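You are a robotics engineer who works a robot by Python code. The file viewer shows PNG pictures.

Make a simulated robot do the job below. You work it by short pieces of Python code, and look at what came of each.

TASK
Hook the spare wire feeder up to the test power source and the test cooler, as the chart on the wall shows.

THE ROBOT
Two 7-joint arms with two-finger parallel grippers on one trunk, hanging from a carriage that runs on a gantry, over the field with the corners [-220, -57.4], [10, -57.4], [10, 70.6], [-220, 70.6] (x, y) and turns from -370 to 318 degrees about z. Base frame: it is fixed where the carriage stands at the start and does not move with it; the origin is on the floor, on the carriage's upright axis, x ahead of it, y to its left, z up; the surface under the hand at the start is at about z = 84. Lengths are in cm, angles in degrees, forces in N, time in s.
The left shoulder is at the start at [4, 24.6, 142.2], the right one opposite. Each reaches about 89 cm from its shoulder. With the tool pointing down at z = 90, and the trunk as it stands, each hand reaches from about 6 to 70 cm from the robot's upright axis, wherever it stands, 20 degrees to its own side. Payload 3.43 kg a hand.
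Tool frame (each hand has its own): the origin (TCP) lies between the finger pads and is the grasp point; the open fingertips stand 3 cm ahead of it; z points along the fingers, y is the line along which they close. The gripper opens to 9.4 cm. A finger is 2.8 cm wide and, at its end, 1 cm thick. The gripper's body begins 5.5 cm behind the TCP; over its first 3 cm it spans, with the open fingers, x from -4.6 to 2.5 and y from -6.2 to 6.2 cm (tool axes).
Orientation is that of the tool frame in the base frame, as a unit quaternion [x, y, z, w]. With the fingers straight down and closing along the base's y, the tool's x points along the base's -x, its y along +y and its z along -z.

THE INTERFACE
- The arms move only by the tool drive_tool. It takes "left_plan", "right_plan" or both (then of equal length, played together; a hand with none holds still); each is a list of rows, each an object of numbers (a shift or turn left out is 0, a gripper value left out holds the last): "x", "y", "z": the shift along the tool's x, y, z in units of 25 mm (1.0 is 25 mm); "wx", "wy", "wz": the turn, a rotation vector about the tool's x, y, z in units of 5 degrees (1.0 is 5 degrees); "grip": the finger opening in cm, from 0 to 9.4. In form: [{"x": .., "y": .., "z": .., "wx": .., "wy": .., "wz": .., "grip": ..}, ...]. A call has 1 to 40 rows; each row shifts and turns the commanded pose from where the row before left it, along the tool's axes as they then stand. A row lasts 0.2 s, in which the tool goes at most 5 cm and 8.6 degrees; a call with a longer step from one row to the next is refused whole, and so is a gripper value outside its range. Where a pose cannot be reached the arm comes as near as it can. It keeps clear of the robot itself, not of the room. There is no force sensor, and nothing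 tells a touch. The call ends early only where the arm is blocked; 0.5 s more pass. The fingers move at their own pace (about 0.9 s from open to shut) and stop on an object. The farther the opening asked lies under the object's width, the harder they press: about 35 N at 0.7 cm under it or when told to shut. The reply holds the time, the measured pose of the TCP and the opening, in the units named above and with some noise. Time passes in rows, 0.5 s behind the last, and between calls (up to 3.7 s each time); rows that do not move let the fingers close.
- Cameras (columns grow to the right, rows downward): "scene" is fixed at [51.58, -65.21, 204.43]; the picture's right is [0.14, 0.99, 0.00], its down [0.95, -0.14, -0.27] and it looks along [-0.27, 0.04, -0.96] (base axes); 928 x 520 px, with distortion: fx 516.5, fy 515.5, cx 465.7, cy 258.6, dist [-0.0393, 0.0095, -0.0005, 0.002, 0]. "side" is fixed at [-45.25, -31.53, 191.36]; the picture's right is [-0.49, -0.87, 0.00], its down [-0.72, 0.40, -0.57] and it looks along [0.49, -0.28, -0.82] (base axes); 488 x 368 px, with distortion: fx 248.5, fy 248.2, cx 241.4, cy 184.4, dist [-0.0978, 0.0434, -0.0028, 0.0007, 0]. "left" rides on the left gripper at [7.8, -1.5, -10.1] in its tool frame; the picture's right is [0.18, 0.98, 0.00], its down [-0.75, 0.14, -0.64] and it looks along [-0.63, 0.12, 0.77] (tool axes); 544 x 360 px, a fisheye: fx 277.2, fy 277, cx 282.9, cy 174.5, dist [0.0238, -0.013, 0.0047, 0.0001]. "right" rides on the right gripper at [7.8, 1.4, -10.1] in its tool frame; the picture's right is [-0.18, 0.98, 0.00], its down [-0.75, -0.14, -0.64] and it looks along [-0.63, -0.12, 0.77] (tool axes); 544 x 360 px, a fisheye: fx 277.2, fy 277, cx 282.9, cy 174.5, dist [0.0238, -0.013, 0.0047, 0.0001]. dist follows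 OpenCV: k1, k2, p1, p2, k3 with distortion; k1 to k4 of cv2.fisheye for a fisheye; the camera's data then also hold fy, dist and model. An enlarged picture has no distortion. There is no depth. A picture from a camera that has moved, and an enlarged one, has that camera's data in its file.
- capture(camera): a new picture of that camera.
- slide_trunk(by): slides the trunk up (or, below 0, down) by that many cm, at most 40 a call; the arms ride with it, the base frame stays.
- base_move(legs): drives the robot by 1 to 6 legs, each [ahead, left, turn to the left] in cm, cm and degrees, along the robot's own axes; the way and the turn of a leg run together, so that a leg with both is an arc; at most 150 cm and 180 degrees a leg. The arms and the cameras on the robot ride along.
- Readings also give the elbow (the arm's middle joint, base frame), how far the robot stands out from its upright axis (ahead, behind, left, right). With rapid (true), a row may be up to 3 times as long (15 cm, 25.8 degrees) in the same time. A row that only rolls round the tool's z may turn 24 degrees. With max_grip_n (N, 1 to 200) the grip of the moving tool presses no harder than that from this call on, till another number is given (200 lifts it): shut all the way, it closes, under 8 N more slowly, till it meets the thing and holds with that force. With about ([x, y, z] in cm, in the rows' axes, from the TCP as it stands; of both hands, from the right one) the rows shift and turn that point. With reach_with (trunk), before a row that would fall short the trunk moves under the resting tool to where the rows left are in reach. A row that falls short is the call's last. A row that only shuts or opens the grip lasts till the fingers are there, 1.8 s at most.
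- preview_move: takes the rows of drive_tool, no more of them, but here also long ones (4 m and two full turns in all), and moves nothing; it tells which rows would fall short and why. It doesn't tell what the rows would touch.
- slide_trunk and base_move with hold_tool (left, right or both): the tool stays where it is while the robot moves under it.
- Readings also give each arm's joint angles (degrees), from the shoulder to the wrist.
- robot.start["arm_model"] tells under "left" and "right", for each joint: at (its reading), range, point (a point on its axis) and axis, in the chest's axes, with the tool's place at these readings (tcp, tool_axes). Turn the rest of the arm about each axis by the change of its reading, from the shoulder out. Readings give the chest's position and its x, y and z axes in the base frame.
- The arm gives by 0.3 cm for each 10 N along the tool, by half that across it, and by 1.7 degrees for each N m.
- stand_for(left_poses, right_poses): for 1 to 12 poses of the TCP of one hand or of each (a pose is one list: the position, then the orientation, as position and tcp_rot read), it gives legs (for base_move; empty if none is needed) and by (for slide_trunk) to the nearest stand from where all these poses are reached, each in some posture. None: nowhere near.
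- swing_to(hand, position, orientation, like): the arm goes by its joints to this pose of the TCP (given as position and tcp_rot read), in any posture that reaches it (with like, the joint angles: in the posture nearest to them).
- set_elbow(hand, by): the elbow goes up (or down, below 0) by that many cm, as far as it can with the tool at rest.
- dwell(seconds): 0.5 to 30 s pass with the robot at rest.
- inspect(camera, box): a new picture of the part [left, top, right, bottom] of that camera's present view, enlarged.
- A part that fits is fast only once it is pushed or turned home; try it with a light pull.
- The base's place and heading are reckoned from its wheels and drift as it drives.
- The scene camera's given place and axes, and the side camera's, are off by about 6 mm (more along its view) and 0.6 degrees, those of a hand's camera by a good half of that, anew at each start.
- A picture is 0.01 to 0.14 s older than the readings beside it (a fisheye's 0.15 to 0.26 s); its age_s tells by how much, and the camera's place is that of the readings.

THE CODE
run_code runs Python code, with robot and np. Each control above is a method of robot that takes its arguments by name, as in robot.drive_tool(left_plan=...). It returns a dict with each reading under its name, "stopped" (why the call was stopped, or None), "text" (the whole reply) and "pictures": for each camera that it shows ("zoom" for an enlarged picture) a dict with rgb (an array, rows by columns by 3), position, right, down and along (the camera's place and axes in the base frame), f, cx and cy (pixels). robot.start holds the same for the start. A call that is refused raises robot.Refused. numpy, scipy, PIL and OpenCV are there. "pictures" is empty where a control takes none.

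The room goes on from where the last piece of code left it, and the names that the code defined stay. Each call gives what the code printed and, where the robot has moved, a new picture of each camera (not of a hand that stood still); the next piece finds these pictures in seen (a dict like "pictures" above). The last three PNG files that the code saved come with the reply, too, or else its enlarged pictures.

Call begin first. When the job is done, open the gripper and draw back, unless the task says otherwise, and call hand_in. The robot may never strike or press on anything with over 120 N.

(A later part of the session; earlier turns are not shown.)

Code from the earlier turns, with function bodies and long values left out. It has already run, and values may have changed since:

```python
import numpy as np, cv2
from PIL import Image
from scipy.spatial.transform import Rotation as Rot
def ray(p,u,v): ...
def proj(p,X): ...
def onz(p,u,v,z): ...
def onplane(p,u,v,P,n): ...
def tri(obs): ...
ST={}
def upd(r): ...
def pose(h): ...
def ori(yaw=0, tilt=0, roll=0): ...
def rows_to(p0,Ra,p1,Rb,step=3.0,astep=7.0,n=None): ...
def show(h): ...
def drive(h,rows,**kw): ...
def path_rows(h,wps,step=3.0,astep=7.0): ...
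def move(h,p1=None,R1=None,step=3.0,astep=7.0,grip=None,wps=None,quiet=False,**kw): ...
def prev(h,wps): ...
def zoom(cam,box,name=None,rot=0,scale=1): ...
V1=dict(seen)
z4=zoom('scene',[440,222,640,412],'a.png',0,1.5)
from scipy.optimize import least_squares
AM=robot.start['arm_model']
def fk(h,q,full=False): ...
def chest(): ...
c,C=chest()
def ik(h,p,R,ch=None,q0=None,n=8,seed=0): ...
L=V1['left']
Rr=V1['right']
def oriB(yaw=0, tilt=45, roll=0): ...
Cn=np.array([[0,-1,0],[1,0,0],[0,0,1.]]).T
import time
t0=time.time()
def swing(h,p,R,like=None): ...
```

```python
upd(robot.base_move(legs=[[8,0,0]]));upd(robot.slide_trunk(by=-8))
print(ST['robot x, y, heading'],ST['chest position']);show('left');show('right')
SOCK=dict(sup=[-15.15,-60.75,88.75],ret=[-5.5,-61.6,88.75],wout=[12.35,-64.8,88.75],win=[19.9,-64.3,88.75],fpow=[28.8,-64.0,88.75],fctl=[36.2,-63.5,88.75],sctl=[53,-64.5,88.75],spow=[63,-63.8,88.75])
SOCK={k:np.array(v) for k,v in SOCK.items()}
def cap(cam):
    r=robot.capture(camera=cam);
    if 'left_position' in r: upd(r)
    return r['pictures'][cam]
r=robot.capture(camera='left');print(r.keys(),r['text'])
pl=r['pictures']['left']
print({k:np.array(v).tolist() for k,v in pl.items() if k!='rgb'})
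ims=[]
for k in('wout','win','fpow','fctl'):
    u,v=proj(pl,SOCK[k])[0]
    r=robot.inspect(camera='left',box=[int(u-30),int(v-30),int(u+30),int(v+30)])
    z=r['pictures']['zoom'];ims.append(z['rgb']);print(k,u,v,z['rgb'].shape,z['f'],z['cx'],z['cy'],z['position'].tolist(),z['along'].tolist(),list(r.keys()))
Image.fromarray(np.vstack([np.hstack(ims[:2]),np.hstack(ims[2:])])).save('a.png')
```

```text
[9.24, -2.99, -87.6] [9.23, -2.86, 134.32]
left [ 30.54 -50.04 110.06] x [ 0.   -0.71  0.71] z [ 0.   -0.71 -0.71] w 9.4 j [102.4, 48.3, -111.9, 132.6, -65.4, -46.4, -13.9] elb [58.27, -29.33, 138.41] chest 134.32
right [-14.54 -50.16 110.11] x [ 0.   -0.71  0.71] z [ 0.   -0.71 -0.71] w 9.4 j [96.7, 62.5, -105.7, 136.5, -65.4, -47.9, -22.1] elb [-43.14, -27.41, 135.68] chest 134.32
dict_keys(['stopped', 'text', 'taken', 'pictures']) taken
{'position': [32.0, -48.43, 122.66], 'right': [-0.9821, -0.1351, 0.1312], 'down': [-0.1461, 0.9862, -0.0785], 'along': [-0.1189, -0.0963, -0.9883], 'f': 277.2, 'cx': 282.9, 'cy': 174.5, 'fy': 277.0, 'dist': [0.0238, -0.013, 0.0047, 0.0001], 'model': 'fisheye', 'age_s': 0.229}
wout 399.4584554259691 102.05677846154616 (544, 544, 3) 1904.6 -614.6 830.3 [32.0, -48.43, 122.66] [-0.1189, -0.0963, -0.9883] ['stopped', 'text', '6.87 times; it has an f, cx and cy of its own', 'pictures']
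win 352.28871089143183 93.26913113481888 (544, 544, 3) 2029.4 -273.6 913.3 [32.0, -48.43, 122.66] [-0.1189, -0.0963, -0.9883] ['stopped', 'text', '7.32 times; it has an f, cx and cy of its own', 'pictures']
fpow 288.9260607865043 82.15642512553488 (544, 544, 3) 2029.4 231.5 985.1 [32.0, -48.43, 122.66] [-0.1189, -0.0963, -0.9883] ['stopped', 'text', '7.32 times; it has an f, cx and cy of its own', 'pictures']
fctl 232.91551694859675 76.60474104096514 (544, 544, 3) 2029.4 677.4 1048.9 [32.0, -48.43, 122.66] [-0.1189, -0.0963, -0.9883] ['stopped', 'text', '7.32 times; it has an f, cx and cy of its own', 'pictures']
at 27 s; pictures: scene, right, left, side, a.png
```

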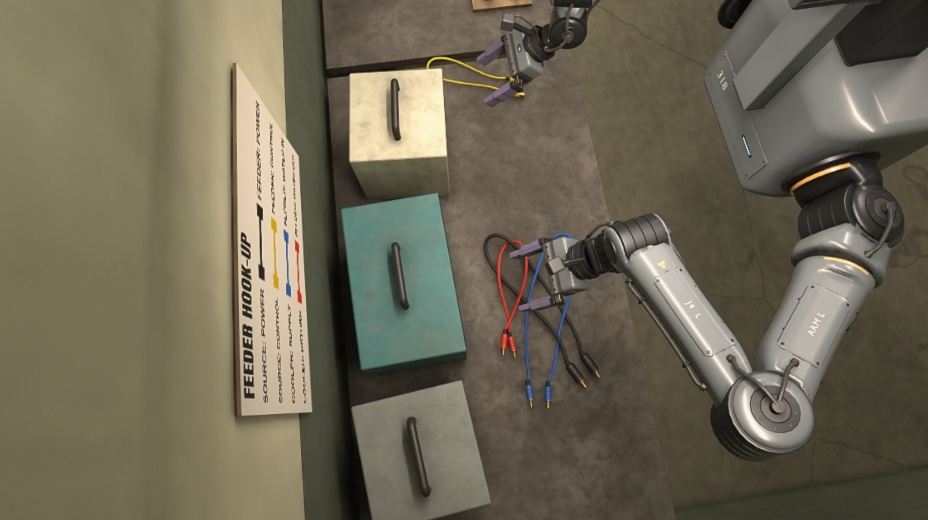

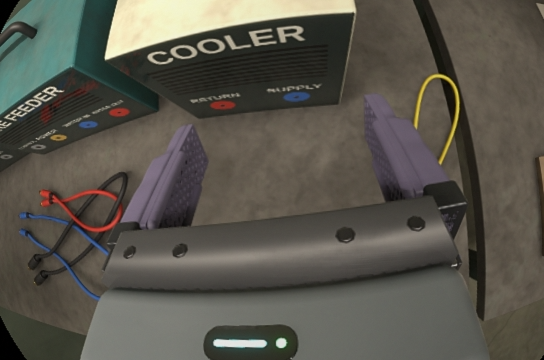

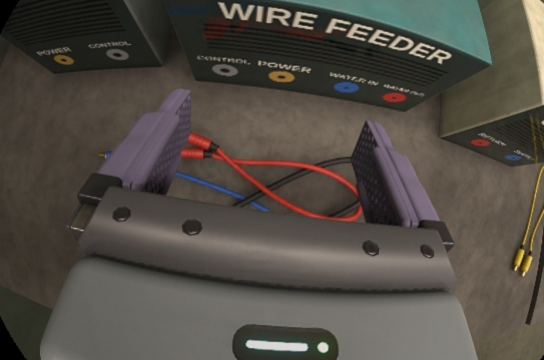

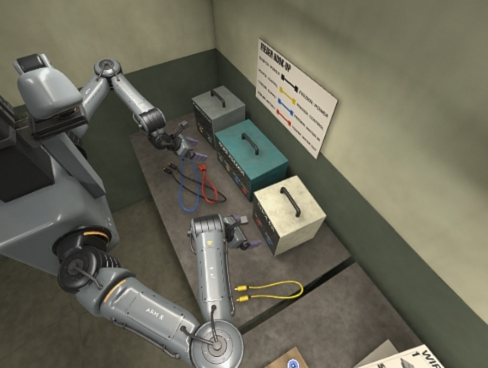

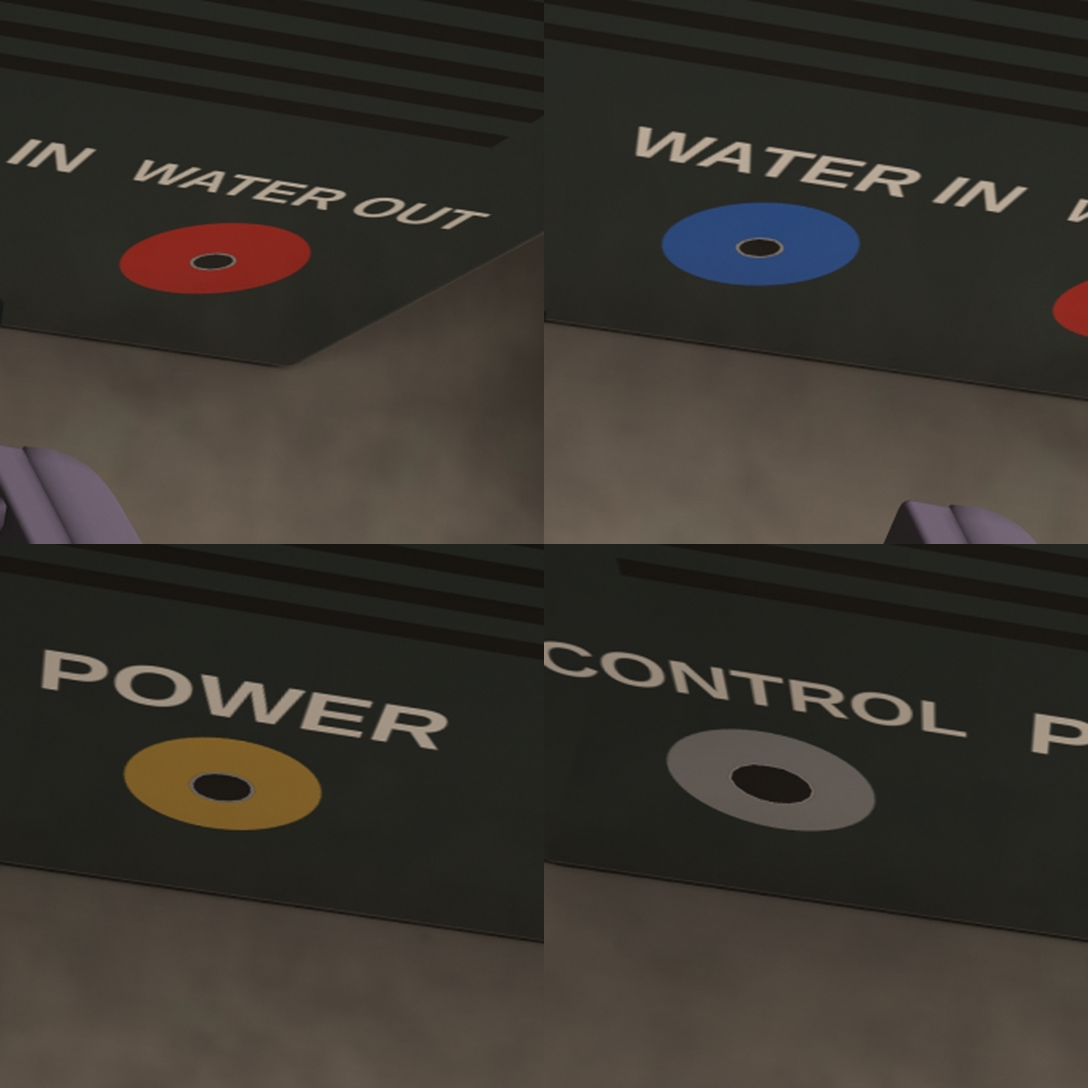

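```python
def findhole(z,near=None):
    im=z['rgb'].astype(np.float32);V=cv2.GaussianBlur(im.max(2),(0,0),1.0)
    best=None
    for th in(65,80,100,55,125):
        m=(V>th).astype(np.uint8)
        cs,hi=cv2.findContours(m,cv2.RETR_CCOMP,cv2.CHAIN_APPROX_NONE)
        for i,cn in enumerate(cs):
            pa=hi[0][i][3]
            if pa<0 or len(cn)<20:continue
            a=cv2.contourArea(cn);A=cv2.contourArea(cs[pa])
            if a<40 or not(5<A/a<40):continue
            e=cv2.fitEllipse(cn);E=cv2.fitEllipse(cs[pa])
            if abs(np.pi*E[1][0]*E[1][1]/4/A-1)>0.02 or abs(np.pi*e[1][0]*e[1][1]/4/a-1)>0.05:continue
            if np.hypot(e[0][0]-E[0][0],e[0][1]-E[0][1])>0.05*E[1][1]:continue
            c0=near if near is not None else np.array(im.shape[1::-1])/2
            d=np.hypot(e[0][0]-c0[0],e[0][1]-c0[1])
            if best is None or d<best[0]-5:best=(d,e,E)
        if best is not None and best[0]<100:break
    return best
def strip(p):return {k:v for k,v in p.items() if k!='rgb'}
def camT(p):
    M=np.stack([p['right'],p['down'],p['along']],1);return np.array(p['position'],float),Rot.from_matrix(M)
for i in range(5):
    upd(robot.dwell(seconds=0.5));p=cap('left');P,R=pose('left');cp,cR=camT(p)
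    print(P.tolist(),np.degrees((R*oriB(0,45).inv()).as_rotvec()),cp.tolist(),R.inv().apply(cp-P).round(3).tolist(),np.degrees((R.inv()*cR).as_rotvec()))
    u,v=proj(p,SOCK['fpow'])[0]
    z=zoom('left',[259,52,319,112]);print('    ',findhole(z)[1])
```

```text
[30.54, -50.02, 110.01] [0.03 0.02 0.26] [32.0, -48.42, 122.62] [7.785, -1.463, -10.048] [-33.25 -27.6   75.9 ]
     ((216.62216186523438, 243.23626708984375), (26.140958786010742, 58.188777923583984), 96.74158477783203)
[30.54, -50.02, 110.01] [0.03 0.02 0.26] [32.0, -48.42, 122.62] [7.785, -1.463, -10.048] [-33.25 -27.6   75.91]
     ((216.63648986816406, 242.452392578125), (26.722360610961914, 58.218597412109375), 96.98210906982422)
[30.54, -50.02, 110.01] [0.03 0.02 0.26] [32.0, -48.42, 122.62] [7.785, -1.463, -10.048] [-33.25 -27.6   75.91]
     ((216.6049346923828, 242.63442993164062), (26.665313720703125, 58.2498893737793), 96.78488159179688)
[30.54, -50.02, 110.01] [0.03 0.02 0.26] [32.0, -48.42, 122.61] [7.778, -1.463, -10.04] [-33.25 -27.6   75.91]
     ((216.7996368408203, 242.53250122070312), (26.69489860534668, 58.1461296081543), 96.93399047851562)
[30.54, -50.02, 110.01] [0.03 0.02 0.26] [32.0, -48.42, 122.61] [7.778, -1.463, -10.04] [-33.25 -27.6   75.91]
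     ((216.715576171875, 242.51217651367188), (26.819725036621094, 58.173492431640625), 97.03723907470703)
at 29 s; pictures: scene, side, 040_zoom.png, 043_zoom.png, 046_zoom.png
```

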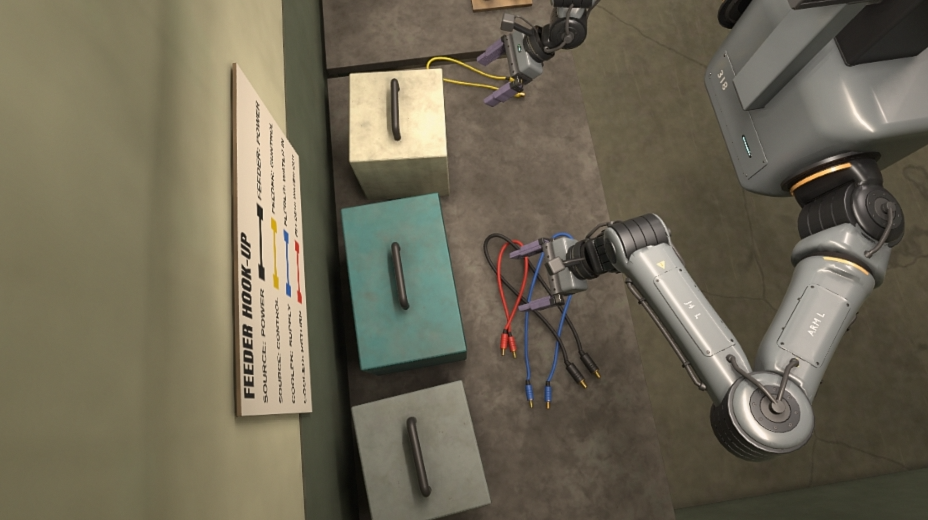

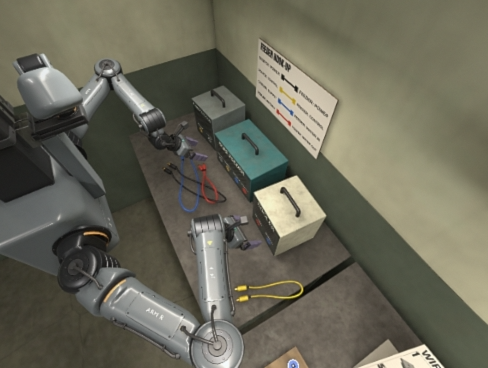

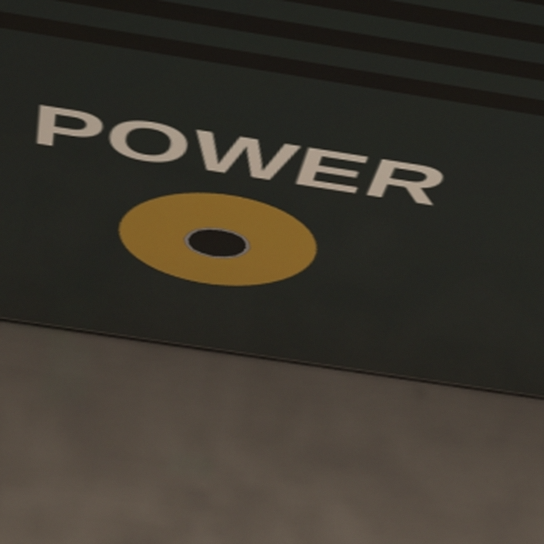

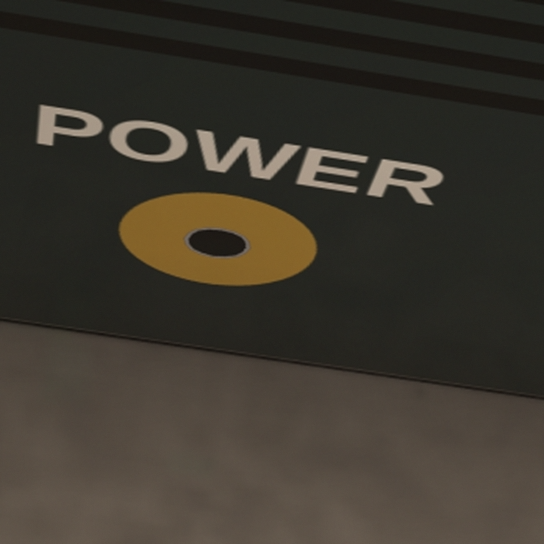

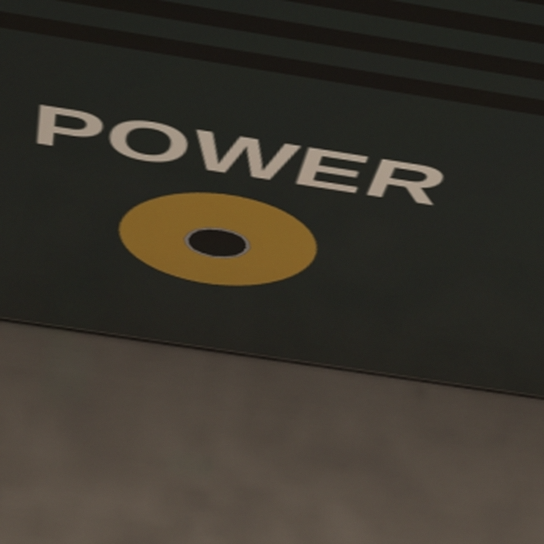

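```python
CORR={'left':np.zeros(6),'right':np.zeros(6)}
def fix(p,h,c=None):
    c=CORR[h] if c is None else c
    P,R=camT(p);q=dict(p);q['position']=P+R.apply(c[:3]);M=(R*Rot.from_rotvec(np.radians(c[3:]))).as_matrix()
    q['right'],q['down'],q['along']=M[:,0],M[:,1],M[:,2];return q
OBS=[];VID=[0]
def zoom_at(h,X,half=30,p=None):
    p=p or cap(h)
    u,v=proj(fix(p,h) if h in CORR else p,X)[0];H,W=p['rgb'].shape[:2]
    if not(10<u<W-10 and 10<v<H-10):return None
    return zoom(h,[max(0,u-half),max(0,v-half),min(W,u+half),min(H,v+half)])
def observe(h,names=None,store=True):
    p=cap(h);VID[0]+=1;got={}
    for k in names or SOCK:
        d=SOCK[k]-p['position'];dist=np.linalg.norm(d)
        if dist>48 or d@p['along']/dist<0.6:continue
        z=zoom_at(h,SOCK[k],max(28,277*2.6/dist),p)
        if z is None:continue
        e=proj(fix(z,h),SOCK[k])[0]
        b=findhole(z,e)
        if b is None or b[0]>z['f']*2.0/dist:continue
        o=dict(h=h,k=k,p=strip(z),uv=np.array(b[1][0]),vid=VID[0],e=b[1],E=b[2],tcp=pose(h),q=list(ST[h+'_joint angles']))
        got[k]=o
        if store:OBS.append(o)
    return got
def tiny(): Image.fromarray(np.zeros((8,8,3),np.uint8)).save('t.png')
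print(list(observe('left')))
for p,R in [([25,-53,98],oriB(0,45)),([25,-51,96],oriB(0,68)),([34,-52,97],oriB(-28,58)),([30,-52,99],oriB(-5,55,25)),([22,-52,99],oriB(5,55,-25)),([22,-52,98],oriB(20,55)),([42,-52,98],oriB(5,60)),([57,-52,97],oriB(5,62)),([50,-52,97],oriB(30,52)),([62,-52,98],oriB(-25,52)),([57,-55,95],oriB(5,42))]:
    move('left',p,R,quiet=True);robot.dwell(seconds=0.5);print(p,list(observe('left')))
show('left');tiny()
```

```text
['wout', 'win', 'fpow', 'fctl', 'sctl']
[25, -53, 98] ['ret', 'wout', 'win', 'fpow', 'fctl']
[25, -51, 96] ['ret', 'wout', 'win', 'fpow', 'fctl']
[34, -52, 97] ['wout', 'win', 'fpow', 'sctl']
[30, -52, 99] ['wout', 'win', 'fpow']
[22, -52, 99] ['wout', 'win', 'fpow', 'fctl', 'sctl']
[22, -52, 98] ['ret', 'wout', 'win', 'fpow', 'fctl']
[42, -52, 98] ['wout', 'win', 'fpow', 'fctl', 'sctl', 'spow']
left [ 57.24 -52.09  97.35] x [ 0.04 -0.47  0.88] z [ 0.08 -0.88 -0.47] w 9.4 j [71.1, 80.4, -121.5, 106.9, 24.7, -27.6, -94.5] elb [67.3, -11.83, 130.61] chest 134.69
  err [ 0.24 -0.09  0.35] [-0.01 -0.23 -0.04]
[57, -52, 97] ['fpow', 'fctl', 'sctl', 'spow']
[50, -52, 97] ['fpow', 'fctl', 'sctl', 'spow']
[62, -52, 98] ['fpow', 'fctl', 'sctl', 'spow']
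[57, -55, 95] ['fctl', 'sctl', 'spow']
left [ 57.23 -55.    95.02] x [ 0.07 -0.74  0.67] z [ 0.06 -0.67 -0.74] w 9.4 j [78.8, 74.7, -114.4, 99.8, -14.6, -23.6, -75.9] elb [66.13, -15.31, 131.16] chest 134.68
at 54 s; pictures: scene, left, side, t.png
```

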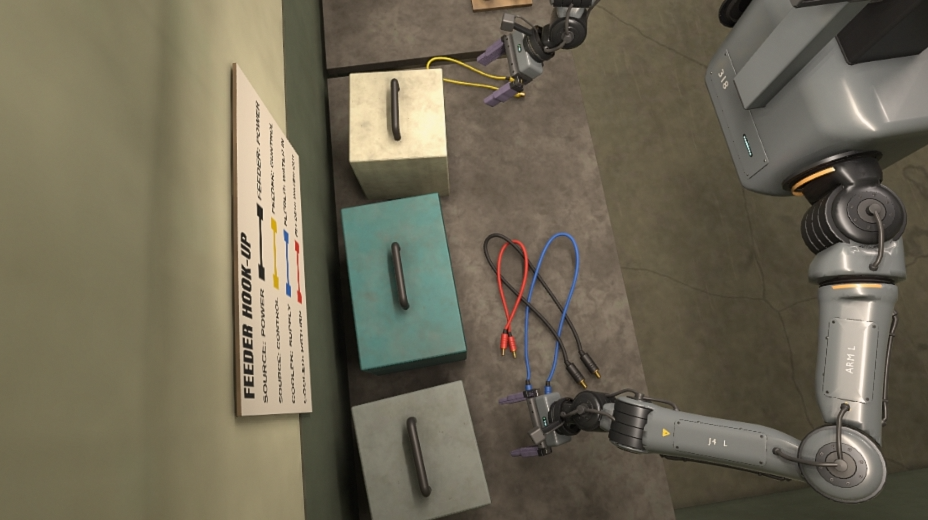

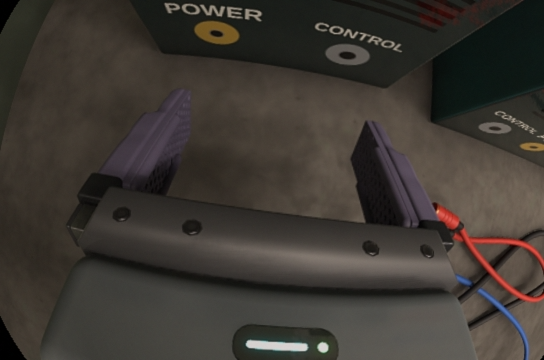

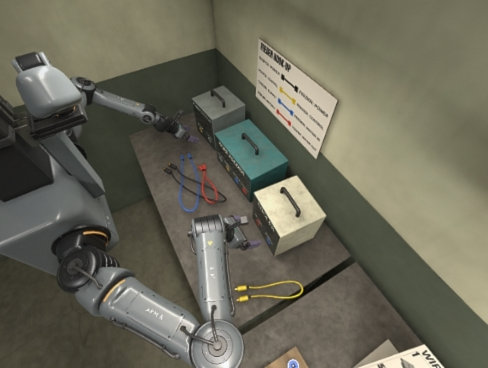

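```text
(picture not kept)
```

```python
move('left',[57,-48,105],oriB(0,45),quiet=True)
print(list(observe('right')))
for p,R in [([-10,-50,98],oriB(-5,45)),([-10,-48,96],oriB(-5,68)),([-3,-49,97],oriB(-30,55)),([-8,-49,99],oriB(-5,55,25)),([-12,-49,99],oriB(-5,55,-25)),([-14,-49,98],oriB(25,55)),([3,-50,98],oriB(5,60)),([16,-52,97],oriB(5,62)),([16,-52,97],oriB(35,52)),([22,-54,96],oriB(10,45)),([14,-55,95],oriB(3,42))]:
    move('right',p,R,quiet=True);robot.dwell(seconds=0.5);print(p,list(observe('right')))
show('right');tiny()
def bundle(obs,verbose=True):
    ks=list(SOCK);vids=sorted({o['vid'] for o in obs})
    def res(x,raw=False):
        cs={'left':x[:6],'right':x[6:12]};X=x[12:12+3*len(ks)].reshape(-1,3);out=[]
        for o in obs:
            p=fix(o['p'],o['h'],cs[o['h']]);P=X[ks.index(o['k'])]
            d=P-p['position'];zc=d@p['along']
            uv=np.array([d@p['right'],d@p['down']])/zc*p['f']+[p['cx'],p['cy']]
            out.append((uv-o['uv'])/p['f']*zc*zc/np.linalg.norm(d))
        if raw:return np.array(out)
        return np.r_[np.ravel(out)/0.04,x[:12]/0.4]
    x0=np.r_[CORR['left'],CORR['right'],np.ravel([SOCK[k] for k in ks])]
    s=least_squares(res,x0,loss='soft_l1')
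    rr=res(s.x,True)
    if verbose:
        print('rms',np.sqrt((rr**2).mean(0)).round(3).tolist(),'left',s.x[:6],'right',s.x[6:12])
        print('sd',np.sqrt(np.diag(np.linalg.inv(s.jac.T@s.jac)))[:15])
        for v in vids:
            m=[i for i,o in enumerate(obs) if o['vid']==v];print(v,obs[m[0]]['h'],rr[m].mean(0),rr[m].std(0))
        for k,X in zip(ks,s.x[12:].reshape(-1,3)):print(k,X)
    return s.x,ks
x,ks=bundle(OBS)
```

```text
left [ 56.84 -47.77 104.68] x [-0.   -0.71  0.71] z [ 0.   -0.71 -0.71] w 9.4 j [84.1, 95.4, -107.3, 120.3, -23.7, -22.2, -83.3] elb [67.89, -4.19, 134.03] chest 134.67
  err [-0.16  0.23 -0.32] [-0.15 -0.07  0.03]
['sup', 'ret', 'wout']
right [-10.14 -50.51  97.96] x [-0.06 -0.7   0.71] z [-0.06 -0.71 -0.71] w 9.4 j [81.5, 47.3, -113.2, 123.3, -51.9, -64.6, -21.2] elb [-37.54, -33.23, 129.57] chest 134.63
  err [-0.14 -0.51 -0.04] [-0.11  0.03 -0.01]
[-10, -50, 98] ['sup', 'ret', 'wout', 'win']
[-10, -48, 96] ['sup', 'ret', 'wout', 'win']
[-3, -49, 97] ['sup', 'ret', 'wout', 'win']
[-8, -49, 99] ['sup', 'ret']
[-12, -49, 99] ['sup', 'ret', 'win']
[-14, -49, 98] ['sup', 'ret', 'wout', 'win']
[3, -50, 98] ['sup', 'ret', 'wout', 'win', 'fpow', 'fctl']
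[16, -52, 97] ['ret', 'wout', 'win', 'fpow', 'fctl', 'sctl']
[16, -52, 97] ['wout', 'win', 'fpow', 'fctl']
[22, -54, 96] ['wout', 'win', 'fpow', 'fctl', 'sctl']
[14, -55, 95] ['ret', 'wout', 'win', 'fpow', 'fctl']
right [ 13.87 -55.18  94.86] x [ 0.04 -0.74  0.67] z [ 0.04 -0.67 -0.74] w 9.4 j [35.9, 15.1, -70.1, 95.8, 2.8, -78.4, -112.5] elb [-20.53, -28.39, 108.23] chest 134.65
rms [0.062, 0.044] left [ 0.23  0.42  0.09  0.07  0.2  -0.25] right [ 0.16  0.02 -0.34 -0.58 -0.21 -0.15]
sd [0.05 0.06 0.04 0.09 0.07 0.05 0.05 0.06 0.04 0.1  0.07 0.06 0.05 0.05 0.07]
1 left [ 0.03 -0.01] [0.02 0.  ]
2 left [0. 0.] [0.01 0.02]
3 left [-0.1  -0.08] [0.05 0.01]
4 left [-0.05  0.05] [0.03 0.01]
5 left [0.04 0.03] [0.02 0.01]
6 left [0.   0.01] [0.01 0.01]
7 left [-0.01 -0.03] [0.01 0.04]
8 left [ 0.02 -0.  ] [0.02 0.02]
9 left [0.03 0.  ] [0.01 0.01]
10 left [0.02 0.01] [0.01 0.01]
11 left [-0.05 -0.01] [0.02 0.  ]
12 left [-0.04  0.04] [0.02 0.01]
13 right [-0.05  0.  ] [0.04 0.02]
14 right [0.02 0.04] [0.01 0.02]
15 right [-0.   -0.03] [0.04 0.01]
16 right [0.01 0.04] [0.01 0.02]
17 right [-0.01 -0.1 ] [0.   0.02]
18 right [ 0.06 -0.11] [0.02 0.03]
19 right [-0.02  0.01] [0.04 0.01]
20 right [0.01 0.01] [0.02 0.  ]
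21 right [-0.09 -0.  ] [0.06 0.01]
22 right [0.01 0.08] [0.03 0.01]
23 right [-0.01 -0.01] [0.01 0.01]
24 right [ 0.18 -0.04] [0.03 0.01]
sup [-14.88 -61.12  89.01]
ret [ -4.96 -61.7   89.1 ]
wout [ 13.   -64.84  89.  ]
win [ 20.48 -64.49  89.  ]
fpow [ 29.45 -64.08  88.98]
fctl [ 36.93 -63.73  88.97]
sctl [ 53.22 -64.63  88.92]
spow [ 63.17 -63.59  88.91]
at 79 s; pictures: scene, right, left, side, t.png
```

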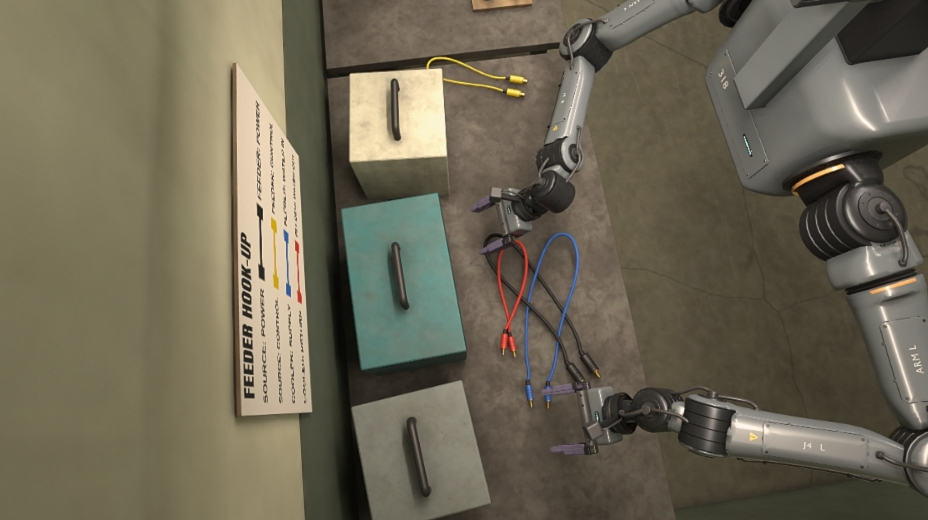

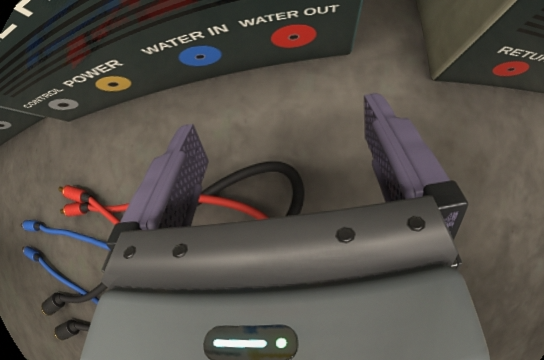

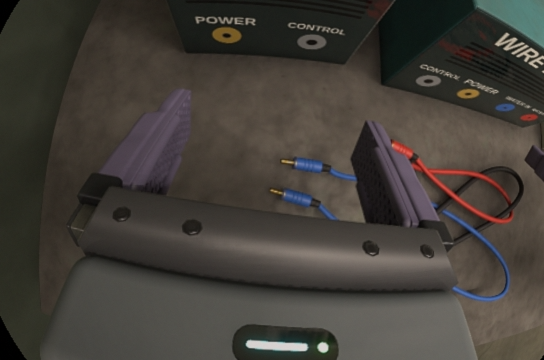

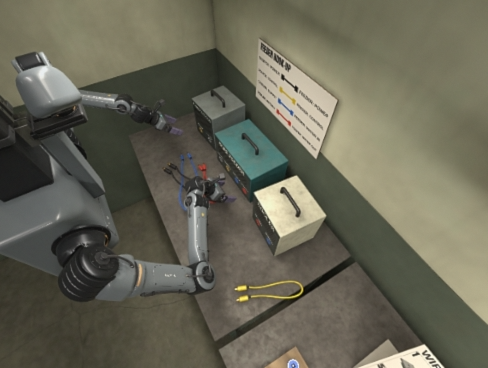

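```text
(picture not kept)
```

```python
CORR['left']=x[:6];CORR['right']=x[6:12]
for k,X in zip(ks,x[12:].reshape(-1,3)):SOCK[k]=X
YAW=dict(sup=-3.35,ret=-3.35,wout=2.66,win=2.66,fpow=2.66,fctl=2.66,sctl=5.97,spow=5.97)
for k in ks:
    v=[]
    for o in OBS:
        if o['k']==k:
            p=fix(o['p'],o['h']);n=np.array([np.sin(np.radians(YAW[k])),-np.cos(np.radians(YAW[k])),0]);t=np.cross([0,0,1],n)
            rr=[]
            for e in(o['e'],o['E']):
                pts=cv2.ellipse2Poly((int(e[0][0]*100),int(e[0][1]*100)),(int(e[1][0]*50),int(e[1][1]*50)),int(round(e[2])),0,360,30)[:-1]/100
                Q=np.array([onplane(p,a,b,SOCK[k],n) for a,b in pts]);rr.append(2*np.linalg.norm(Q-Q.mean(0),axis=1).mean())
            v.append(rr)
    print(k,np.median(v,0))
for pt in[(635,230),(638,150),(608,305),(590,360),(580,85)]:print(pt,onz(z4,pt[0]/1.5,pt[1]/1.5,85))
prev('right',[([14,-48,102],oriB(20,30)),([25,-50,98],oriB(85,15)),([25,-50,87.3],None)])
```

```text
sup [0.69 3.43]
ret [0.69 3.42]
wout [0.69 3.43]
win [0.69 3.43]
fpow [1.   3.42]
fctl [1.31 3.4 ]
sctl [1.32 3.37]
spow [1.02 3.39]
(635, 230) [ 25.56 -47.17  85.  ]
(638, 150) [ 20.8  -46.16  85.  ]
(608, 305) [ 29.74 -49.49  85.  ]
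(590, 360) [ 32.77 -51.06  85.  ]
(580, 85) [ 16.35 -48.89  85.  ]
every row is in reach
at 79 s; pictures: scene, side
```

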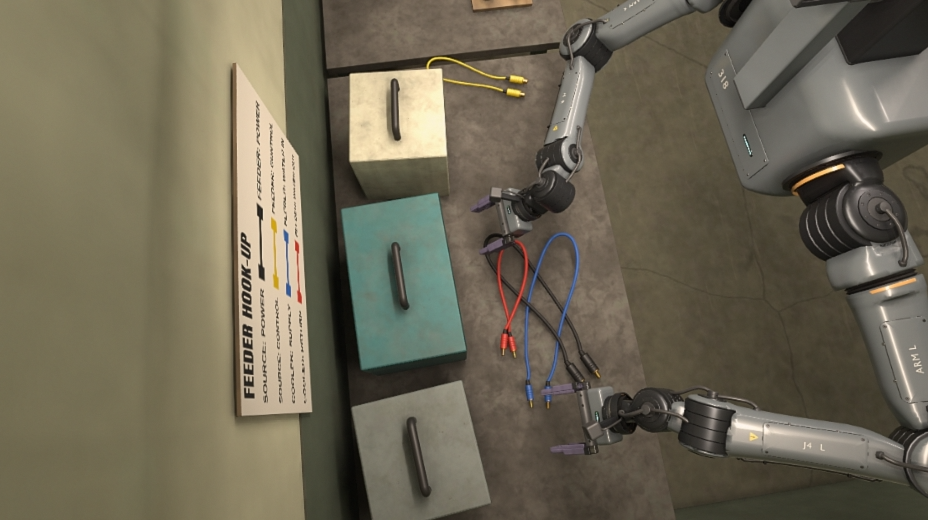

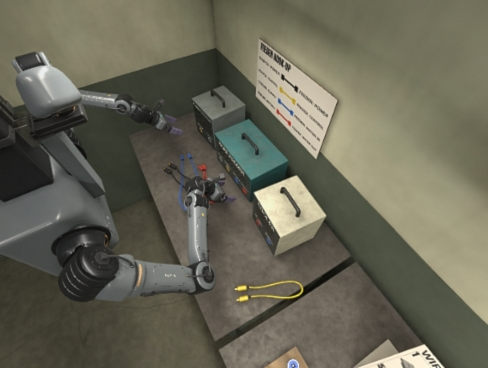

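```python
move('right',wps=[([14,-48,102],oriB(20,30)),([27,-48,99],oriB(80,30))])
robot.dwell(seconds=.5)
za=fix(zoom_at('right',[39,-53.5,84.7],55),'right');zb=fix(zoom_at('left',[51.5,-50,84.7],45),'left');zc=fix(zoom_at('right',[50,-48,84.7],45),'right');zd=fix(zoom_at('left',[40,-53.5,84.7],45),'left')
def sheet(ims,name='a.png',cols=2):
    ims=[i['rgb'] if isinstance(i,dict) else i for i in ims]
    h=max(i.shape[0] for i in ims);w=max(i.shape[1] for i in ims);cols=min(cols,len(ims));rws=-(-len(ims)//cols)
    S=np.zeros((h*rws,w*cols,3),np.uint8)
    for n,i in enumerate(ims):S[n//cols*h:n//cols*h+i.shape[0],n%cols*w:n%cols*w+i.shape[1]]=i
    Image.fromarray(S).save(name)
sheet([za,zb,zc,zd])
```

```text
right [ 27.04 -48.06  99.28] x [ 0.85 -0.15  0.5 ] z [ 0.49 -0.08 -0.87] w 9.4 j [84.2, 3.6, -104.9, 85.5, -44.4, -5.9, -88.4] elb [-12.82, -41.27, 130.35] chest 134.57
  err [ 0.04 -0.06  0.28] [ 0.32  0.09 -0.01]
Traceback (most recent call last):
  File "code16", line 4, in <module>
    za=fix(zoom_at('right',[39,-53.5,84.7],55),'right');zb=fix(zoom_at('left',[51.5,-50,84.7],45),'left');zc=fix(zoom_at('right',[50,-48,84.7],45),'right');zd=fix(zoom_at('left',[40,-53.5,84.7],45),'left')
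                                                                                                             ~~~^^^^^^^^^^^^^^^^^^^^^^^^^^^^^^^^^^^^^^^^^^^
  File "code13", line 5, in fix
    P,R=camT(p);q=dict(p);q['position']=P+R.apply(c[:3]);M=(R*Rot.from_rotvec(np.radians(c[3:]))).as_matrix()
        ~~~~^^^
  File "code12", line 23, in camT
    M=np.stack([p['right'],p['down'],p['along']],1);return np.array(p['position'],float),Rot.from_matrix(M)
                ~^^^^^^^^^
TypeError: 'NoneType' object is not subscriptable
at 84 s; pictures: scene, right, side, 230_zoom.png, 232_zoom.png
```

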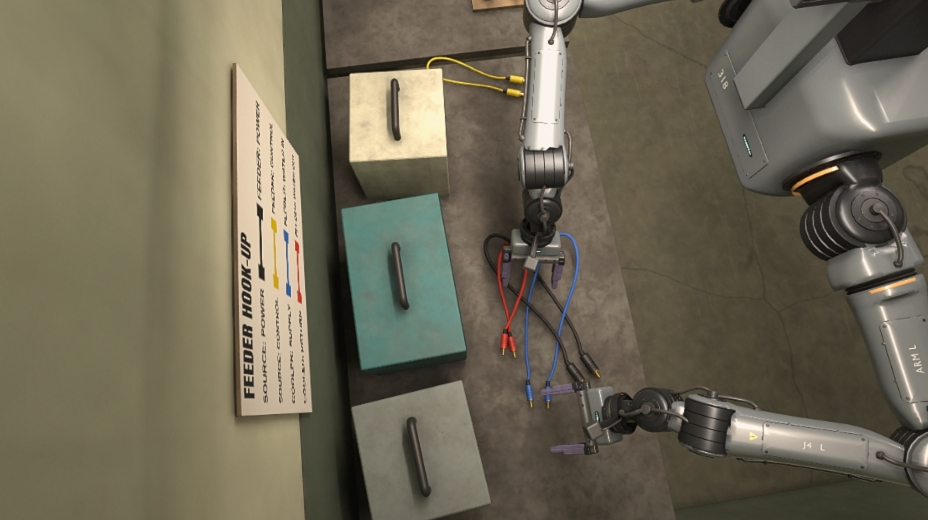

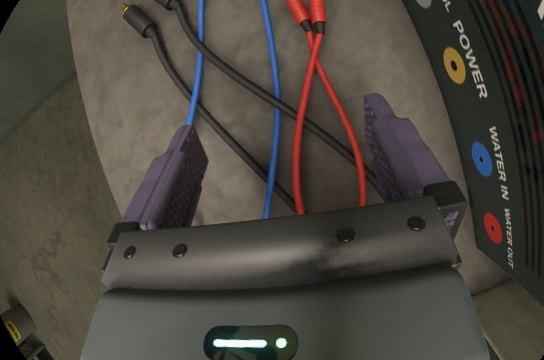

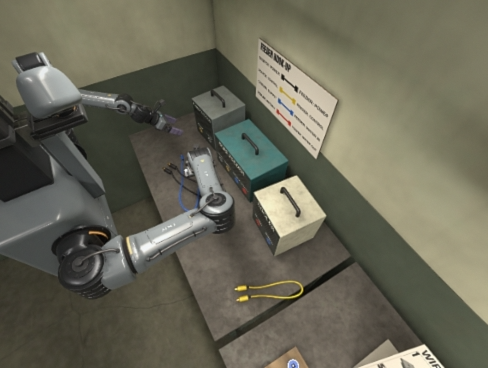

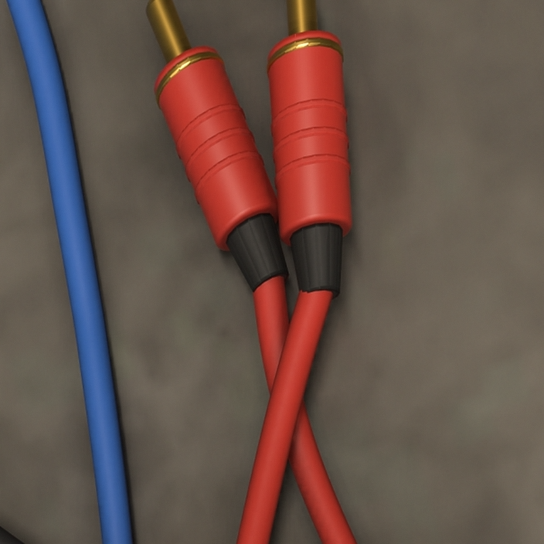

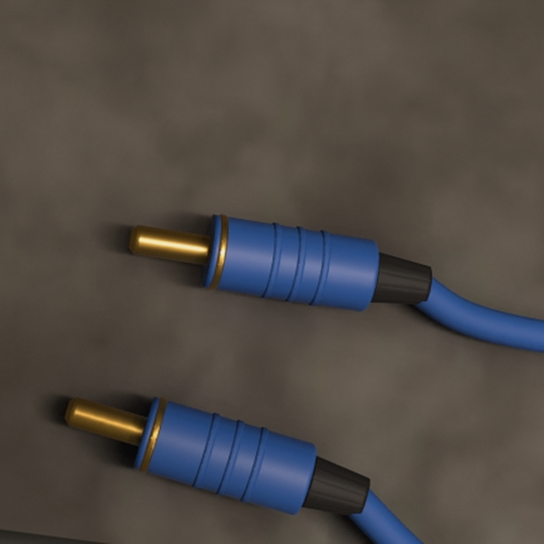

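```python
from scipy.ndimage import map_coordinates
def sheet(ims,name='a.png',cols=2):
    ims=[i['rgb'] if isinstance(i,dict) else i for i in ims]
    h=max(i.shape[0] for i in ims);w=max(i.shape[1] for i in ims);cols=min(cols,len(ims));rws=-(-len(ims)//cols)
    S=np.zeros((h*rws,w*cols,3),np.uint8)
    for n,i in enumerate(ims):S[n//cols*h:n//cols*h+i.shape[0],n%cols*w:n%cols*w+i.shape[1]]=i
    Image.fromarray(S).save(name)
def pp(p,X):
    d=np.atleast_2d(X)-p['position'];zc=d@p['along']
    return np.stack([d@p['right']/zc*p['f']+p['cx'],d@p['down']/zc*p['f']+p['cy']],1)
def axis(yaw,pitch=0):
    y,t=np.radians([yaw,pitch]);return np.array([np.sin(y)*np.cos(t),-np.cos(y)*np.cos(t),np.sin(t)])
def yawpitch(a):return np.degrees(np.arctan2(a[0],-a[1])),np.degrees(np.arcsin(a[2]/np.linalg.norm(a)))
DIM=dict(w=[0.70,3.1,0.275,1.5],k=[1.0,4.2,0.4,1.5],y=[1.0,3.2,0.55,1.0])  # rb,Lb,rp,Lp
def contour(p,x,dim,bmax=None,rear=True):
    F=x[:3];a=axis(x[3],x[4]);rb,Lb,rp,Lp=dim
    c=p['position']-F;ca=c@a;cr=c-ca*a;D=np.linalg.norm(cr);e1=cr/D;e2=np.cross(a,e1)
    P=[];N=[];T=[]
    def side(r,ss,tag):
        co=r/D;si=np.sqrt(1-co*co)
        for sg in(1,-1):
            n=co*e1+sg*si*e2
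            for s in ss:P.append(F+s*a+r*n);N.append(n);T.append(tag)
    side(rb,np.linspace(-(bmax or Lb-0.25),-0.35,12),0)
    side(rp,np.linspace(0.15,Lp-0.15,12),1)
    def arc(s,r,sgn,angs,tag,ch=0.05):
        far=(ca-s)*sgn>0   # end face visible: its far rim is the outline
        for t in np.radians(angs):
            n=(-1 if far else 1)*np.cos(t)*e1+np.sin(t)*e2
            k=abs(ca-s)/np.hypot(ca-s,D)
            if k>0.707:P.append(F+(s-sgn*ch)*a+r*n)
            else:P.append(F+s*a+(r-ch)*n)
            N.append(sgn*a*np.cos(t)+np.sin(t)*e2*k);T.append(tag)
    arc(Lp,rp,1,np.linspace(-40,40,8),2)
    arc(0,rb,1,[-65,-58,-51,-44,44,51,58,65],3)
    if rear:arc(-Lb,rb,-1,[-65,-58,-52,52,58,65],4)
    P=np.array(P);N=np.array(N);T=np.array(T)
    uv=pp(p,P);n2=pp(p,P+0.01*N)-uv
    ax=pp(p,F+0.01*a)[0]-pp(p,F)[0];ax/=np.linalg.norm(ax);pe=np.array([-ax[1],ax[0]])
    m=T<2;n2[m]=np.sign(n2[m]@pe)[:,None]*pe
    n2/=np.linalg.norm(n2,axis=1)[:,None]
    vis=np.ones(len(P),bool)
    if ca<0:
        hid=(rb)*abs(ca)/D*np.sqrt(1-(rp/rb)**2)
        vis&=~((T==1)&((P-F)@a<hid+0.08))
    return uv,n2,T,vis
def fitplug(zs,x0,dim,freedim=False,prior=None,srch=(14,8,5,3),use=None,**kw):
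    x=np.r_[x0,dim].astype(float);ims=[cv2.GaussianBlur(np.sqrt(z['rgb'].astype(np.float32))*16,(0,0),1.0) for z in zs]
    for S in srch:
        tg=[]
        for iz,(z,im) in enumerate(zip(zs,ims)):
            uv,n,T,vis=contour(z,x[:5],x[5:],**kw);ts=np.arange(-S-1,S+1.01,0.5)
            if use is not None:vis&=np.isin(T,use[iz])
            Q=uv[:,None]+n[:,None]*ts[None,:,None]
            I=np.stack([map_coordinates(im[...,c],[Q[...,1],Q[...,0]],order=1,mode='nearest') for c in range(3)],-1)
            dI=I[:,4:]-I[:,:-4];lum=dI.mean(2,keepdims=True)
            G=np.sqrt(0.6*lum[...,0]**2+4*((dI-lum)**2).sum(2));tt=ts[2:-2]
            j=np.argmax(G*(1-0.4*(tt/S)**2),1);g=G[np.arange(len(j)),j]
            vis&=(g>3)&(uv[:,0]>3)&(uv[:,0]<im.shape[1]-3)&(uv[:,1]>3)&(uv[:,1]<im.shape[0]-3)
            tg.append((uv+n*tt[j][:,None],n,vis))
        def res(v):
            d=v[5:] if freedim else x[5:];out=[]
            for z,(q,n,vis) in zip(zs,tg):
                out.append((((contour(z,v[:5],d,**kw)[0]-q)*n).sum(1))[vis]/max(1,S/5))
            out=np.concatenate(out)
            return out
        def res2(v):
            r=res(v);r=np.sign(r)*np.sqrt(np.log1p(r*r))
            return np.r_[r,prior(v) if prior else []]
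        s=least_squares(res2,x if freedim else x[:5]);x[:len(s.x)]=s.x
    r=res(s.x);ov=[]
    for z,(q,n,vis) in zip(zs,tg):
        im=np.ascontiguousarray(z['rgb']).copy();uv=contour(z,x[:5],x[5:],**kw)[0]
        for a,b,v in zip(uv,q,vis):
            if v:cv2.circle(im,(int(round(a[0])),int(round(a[1]))),1,(0,255,0) if np.linalg.norm(a-b)<2 else (255,0,255),-1)
        ov.append(im)
    return x,float(np.median(abs(r))),ov
print(onz(zb,213,251,84.7),onz(zb,132,238,84.7),onz(zb,378,275,84.7))
print(onz(zb,150,433,84.7),onz(zb,68,410,84.7),onz(zb,312,480,84.7))
move('left',[46,-46,97],oriB(25,50))
robot.dwell(seconds=.5)
zb2=fix(zoom_at('left',[51.5,-50,84.7],45),'left');zd=fix(zoom_at('left',[40,-53.5,84.7],45),'left')
sheet([zb,zb2,za,zd])
```

```text
[ 52.71 -50.4   84.7 ] [ 54.39 -50.41  84.7 ] [ 49.24 -50.43  84.7 ]
[ 53.49 -46.56  84.7 ] [ 55.18 -46.79  84.7 ] [ 50.08 -46.08  84.7 ]
left [ 45.96 -46.28  97.26] x [ 0.27 -0.58  0.77] z [ 0.32 -0.7  -0.64] w 9.4 j [74.5, 70.8, -118.2, 125.8, -7.0, -69.9, -59.5] elb [65.16, -17.37, 129.55] chest 134.62
  err [-0.04 -0.28  0.26] [-0.26  0.13  0.14]
at 86 s; pictures: scene, left, side, a.png
```

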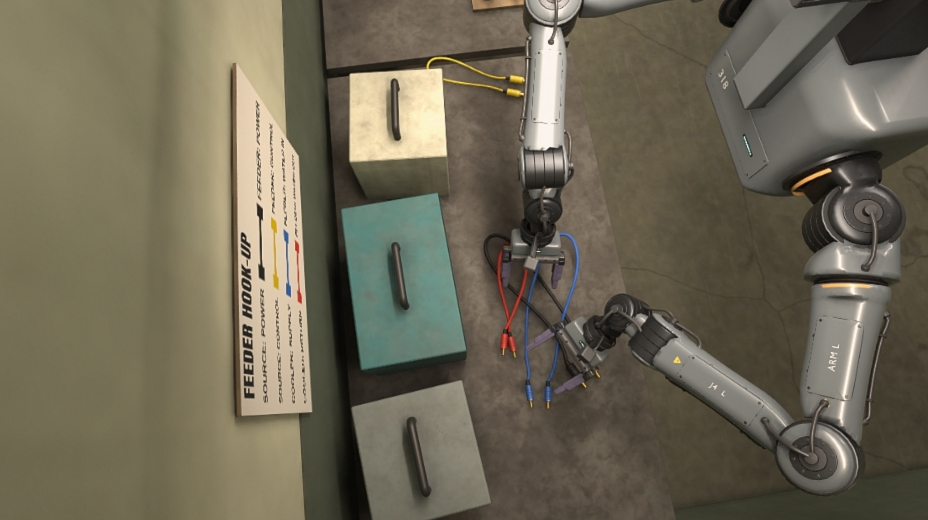

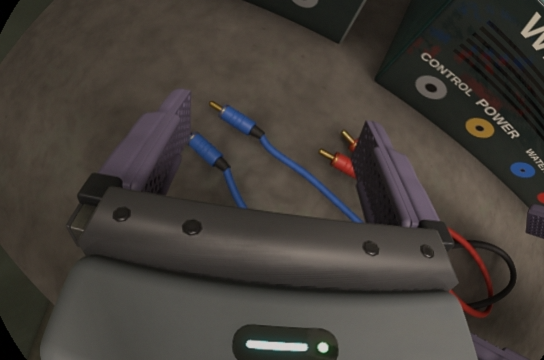

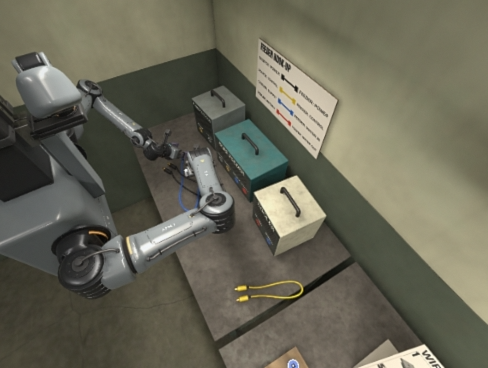

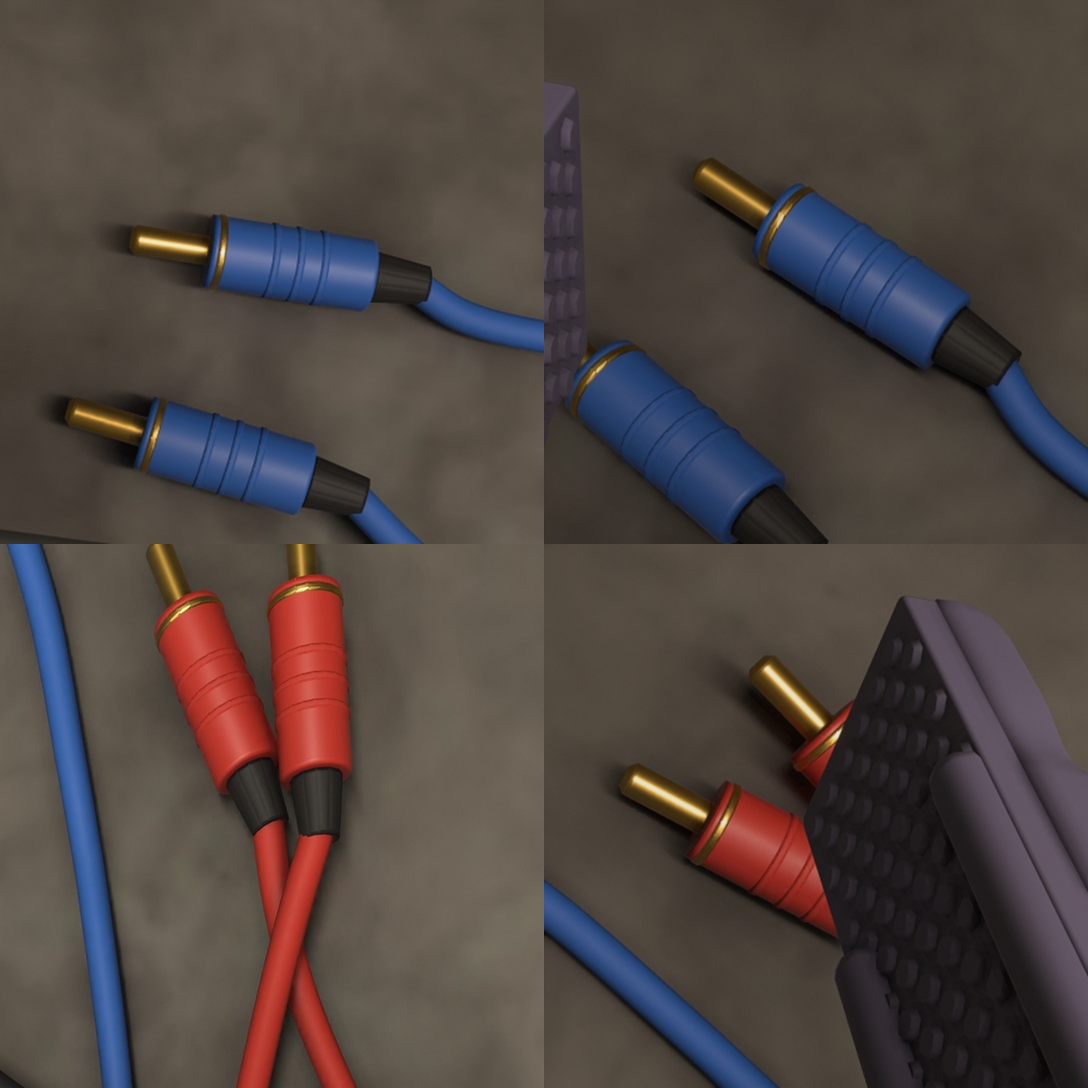

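```python
print(tri([(zb,132,238),(zb2,704-544,171)]),tri([(zb,430,285),(zb2,1010-544,368)]))
xb,e,ov=fitplug([zb,zb2],[52.7,-50.4,84.7,90,0],[0.75,3.45,0.3,1.7],freedim=True)
print(xb,e)
sheet(ov)
# rectified top views
def topview(ps,x0,x1,y0,y1,z,s=25,grid=2):
    xs=np.arange(x1,x0,-1/s);ys=np.arange(y0,y1,1/s);X,Y=np.meshgrid(xs,ys)   # as the robot sees it: +x to the left, -y up
    out=[]
    for p in ps:
        P=np.stack([X.ravel(),Y.ravel(),np.full(X.size,z)],1)
        uv=(proj(p,P) if p.get('model') else pp(p,P)).astype(np.float32).reshape(*X.shape,2)
        im=cv2.remap(p['rgb'],uv[...,0],uv[...,1],cv2.INTER_CUBIC);o=im.copy()
        for gx in np.arange(np.ceil(x0/grid)*grid,x1,grid):cv2.line(o,(int((x1-gx)*s),0),(int((x1-gx)*s),2000),(255,255,255),1)
        for gy in np.arange(np.ceil(y0/grid)*grid,y1,grid):cv2.line(o,(0,int((gy-y0)*s)),(3000,int((gy-y0)*s)),(255,255,255),1)
        im=cv2.addWeighted(im,.8,o,.2,0)
        for gx in np.arange(np.ceil(x0/grid)*grid,x1,grid):cv2.putText(im,'%g'%gx,(int((x1-gx)*s)-8,12),0,.4,(255,255,0),1)
        for gy in np.arange(np.ceil(y0/grid)*grid,y1,grid):cv2.putText(im,'%g'%gy,(0,int((gy-y0)*s)+4),0,.4,(255,255,0),1)
        out.append(im)
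    return out
pr=fix(cap('right'),'right')
sheet(topview([pr,z4,fix(cap('left'),'left')],16,56,-58,-42,84.9),'b.png',1)
```

```text
(array([ 54.37, -50.45,  84.75]), array([0.05, 0.05])) (array([ 48.28, -50.34,  85.3 ]), array([0.04, 0.04]))
[ 52.6  -50.39  84.89  89.59  -2.67   0.74   3.11   0.27   1.81] 0.801296118616549
at 86 s; pictures: a.png, b.png
```

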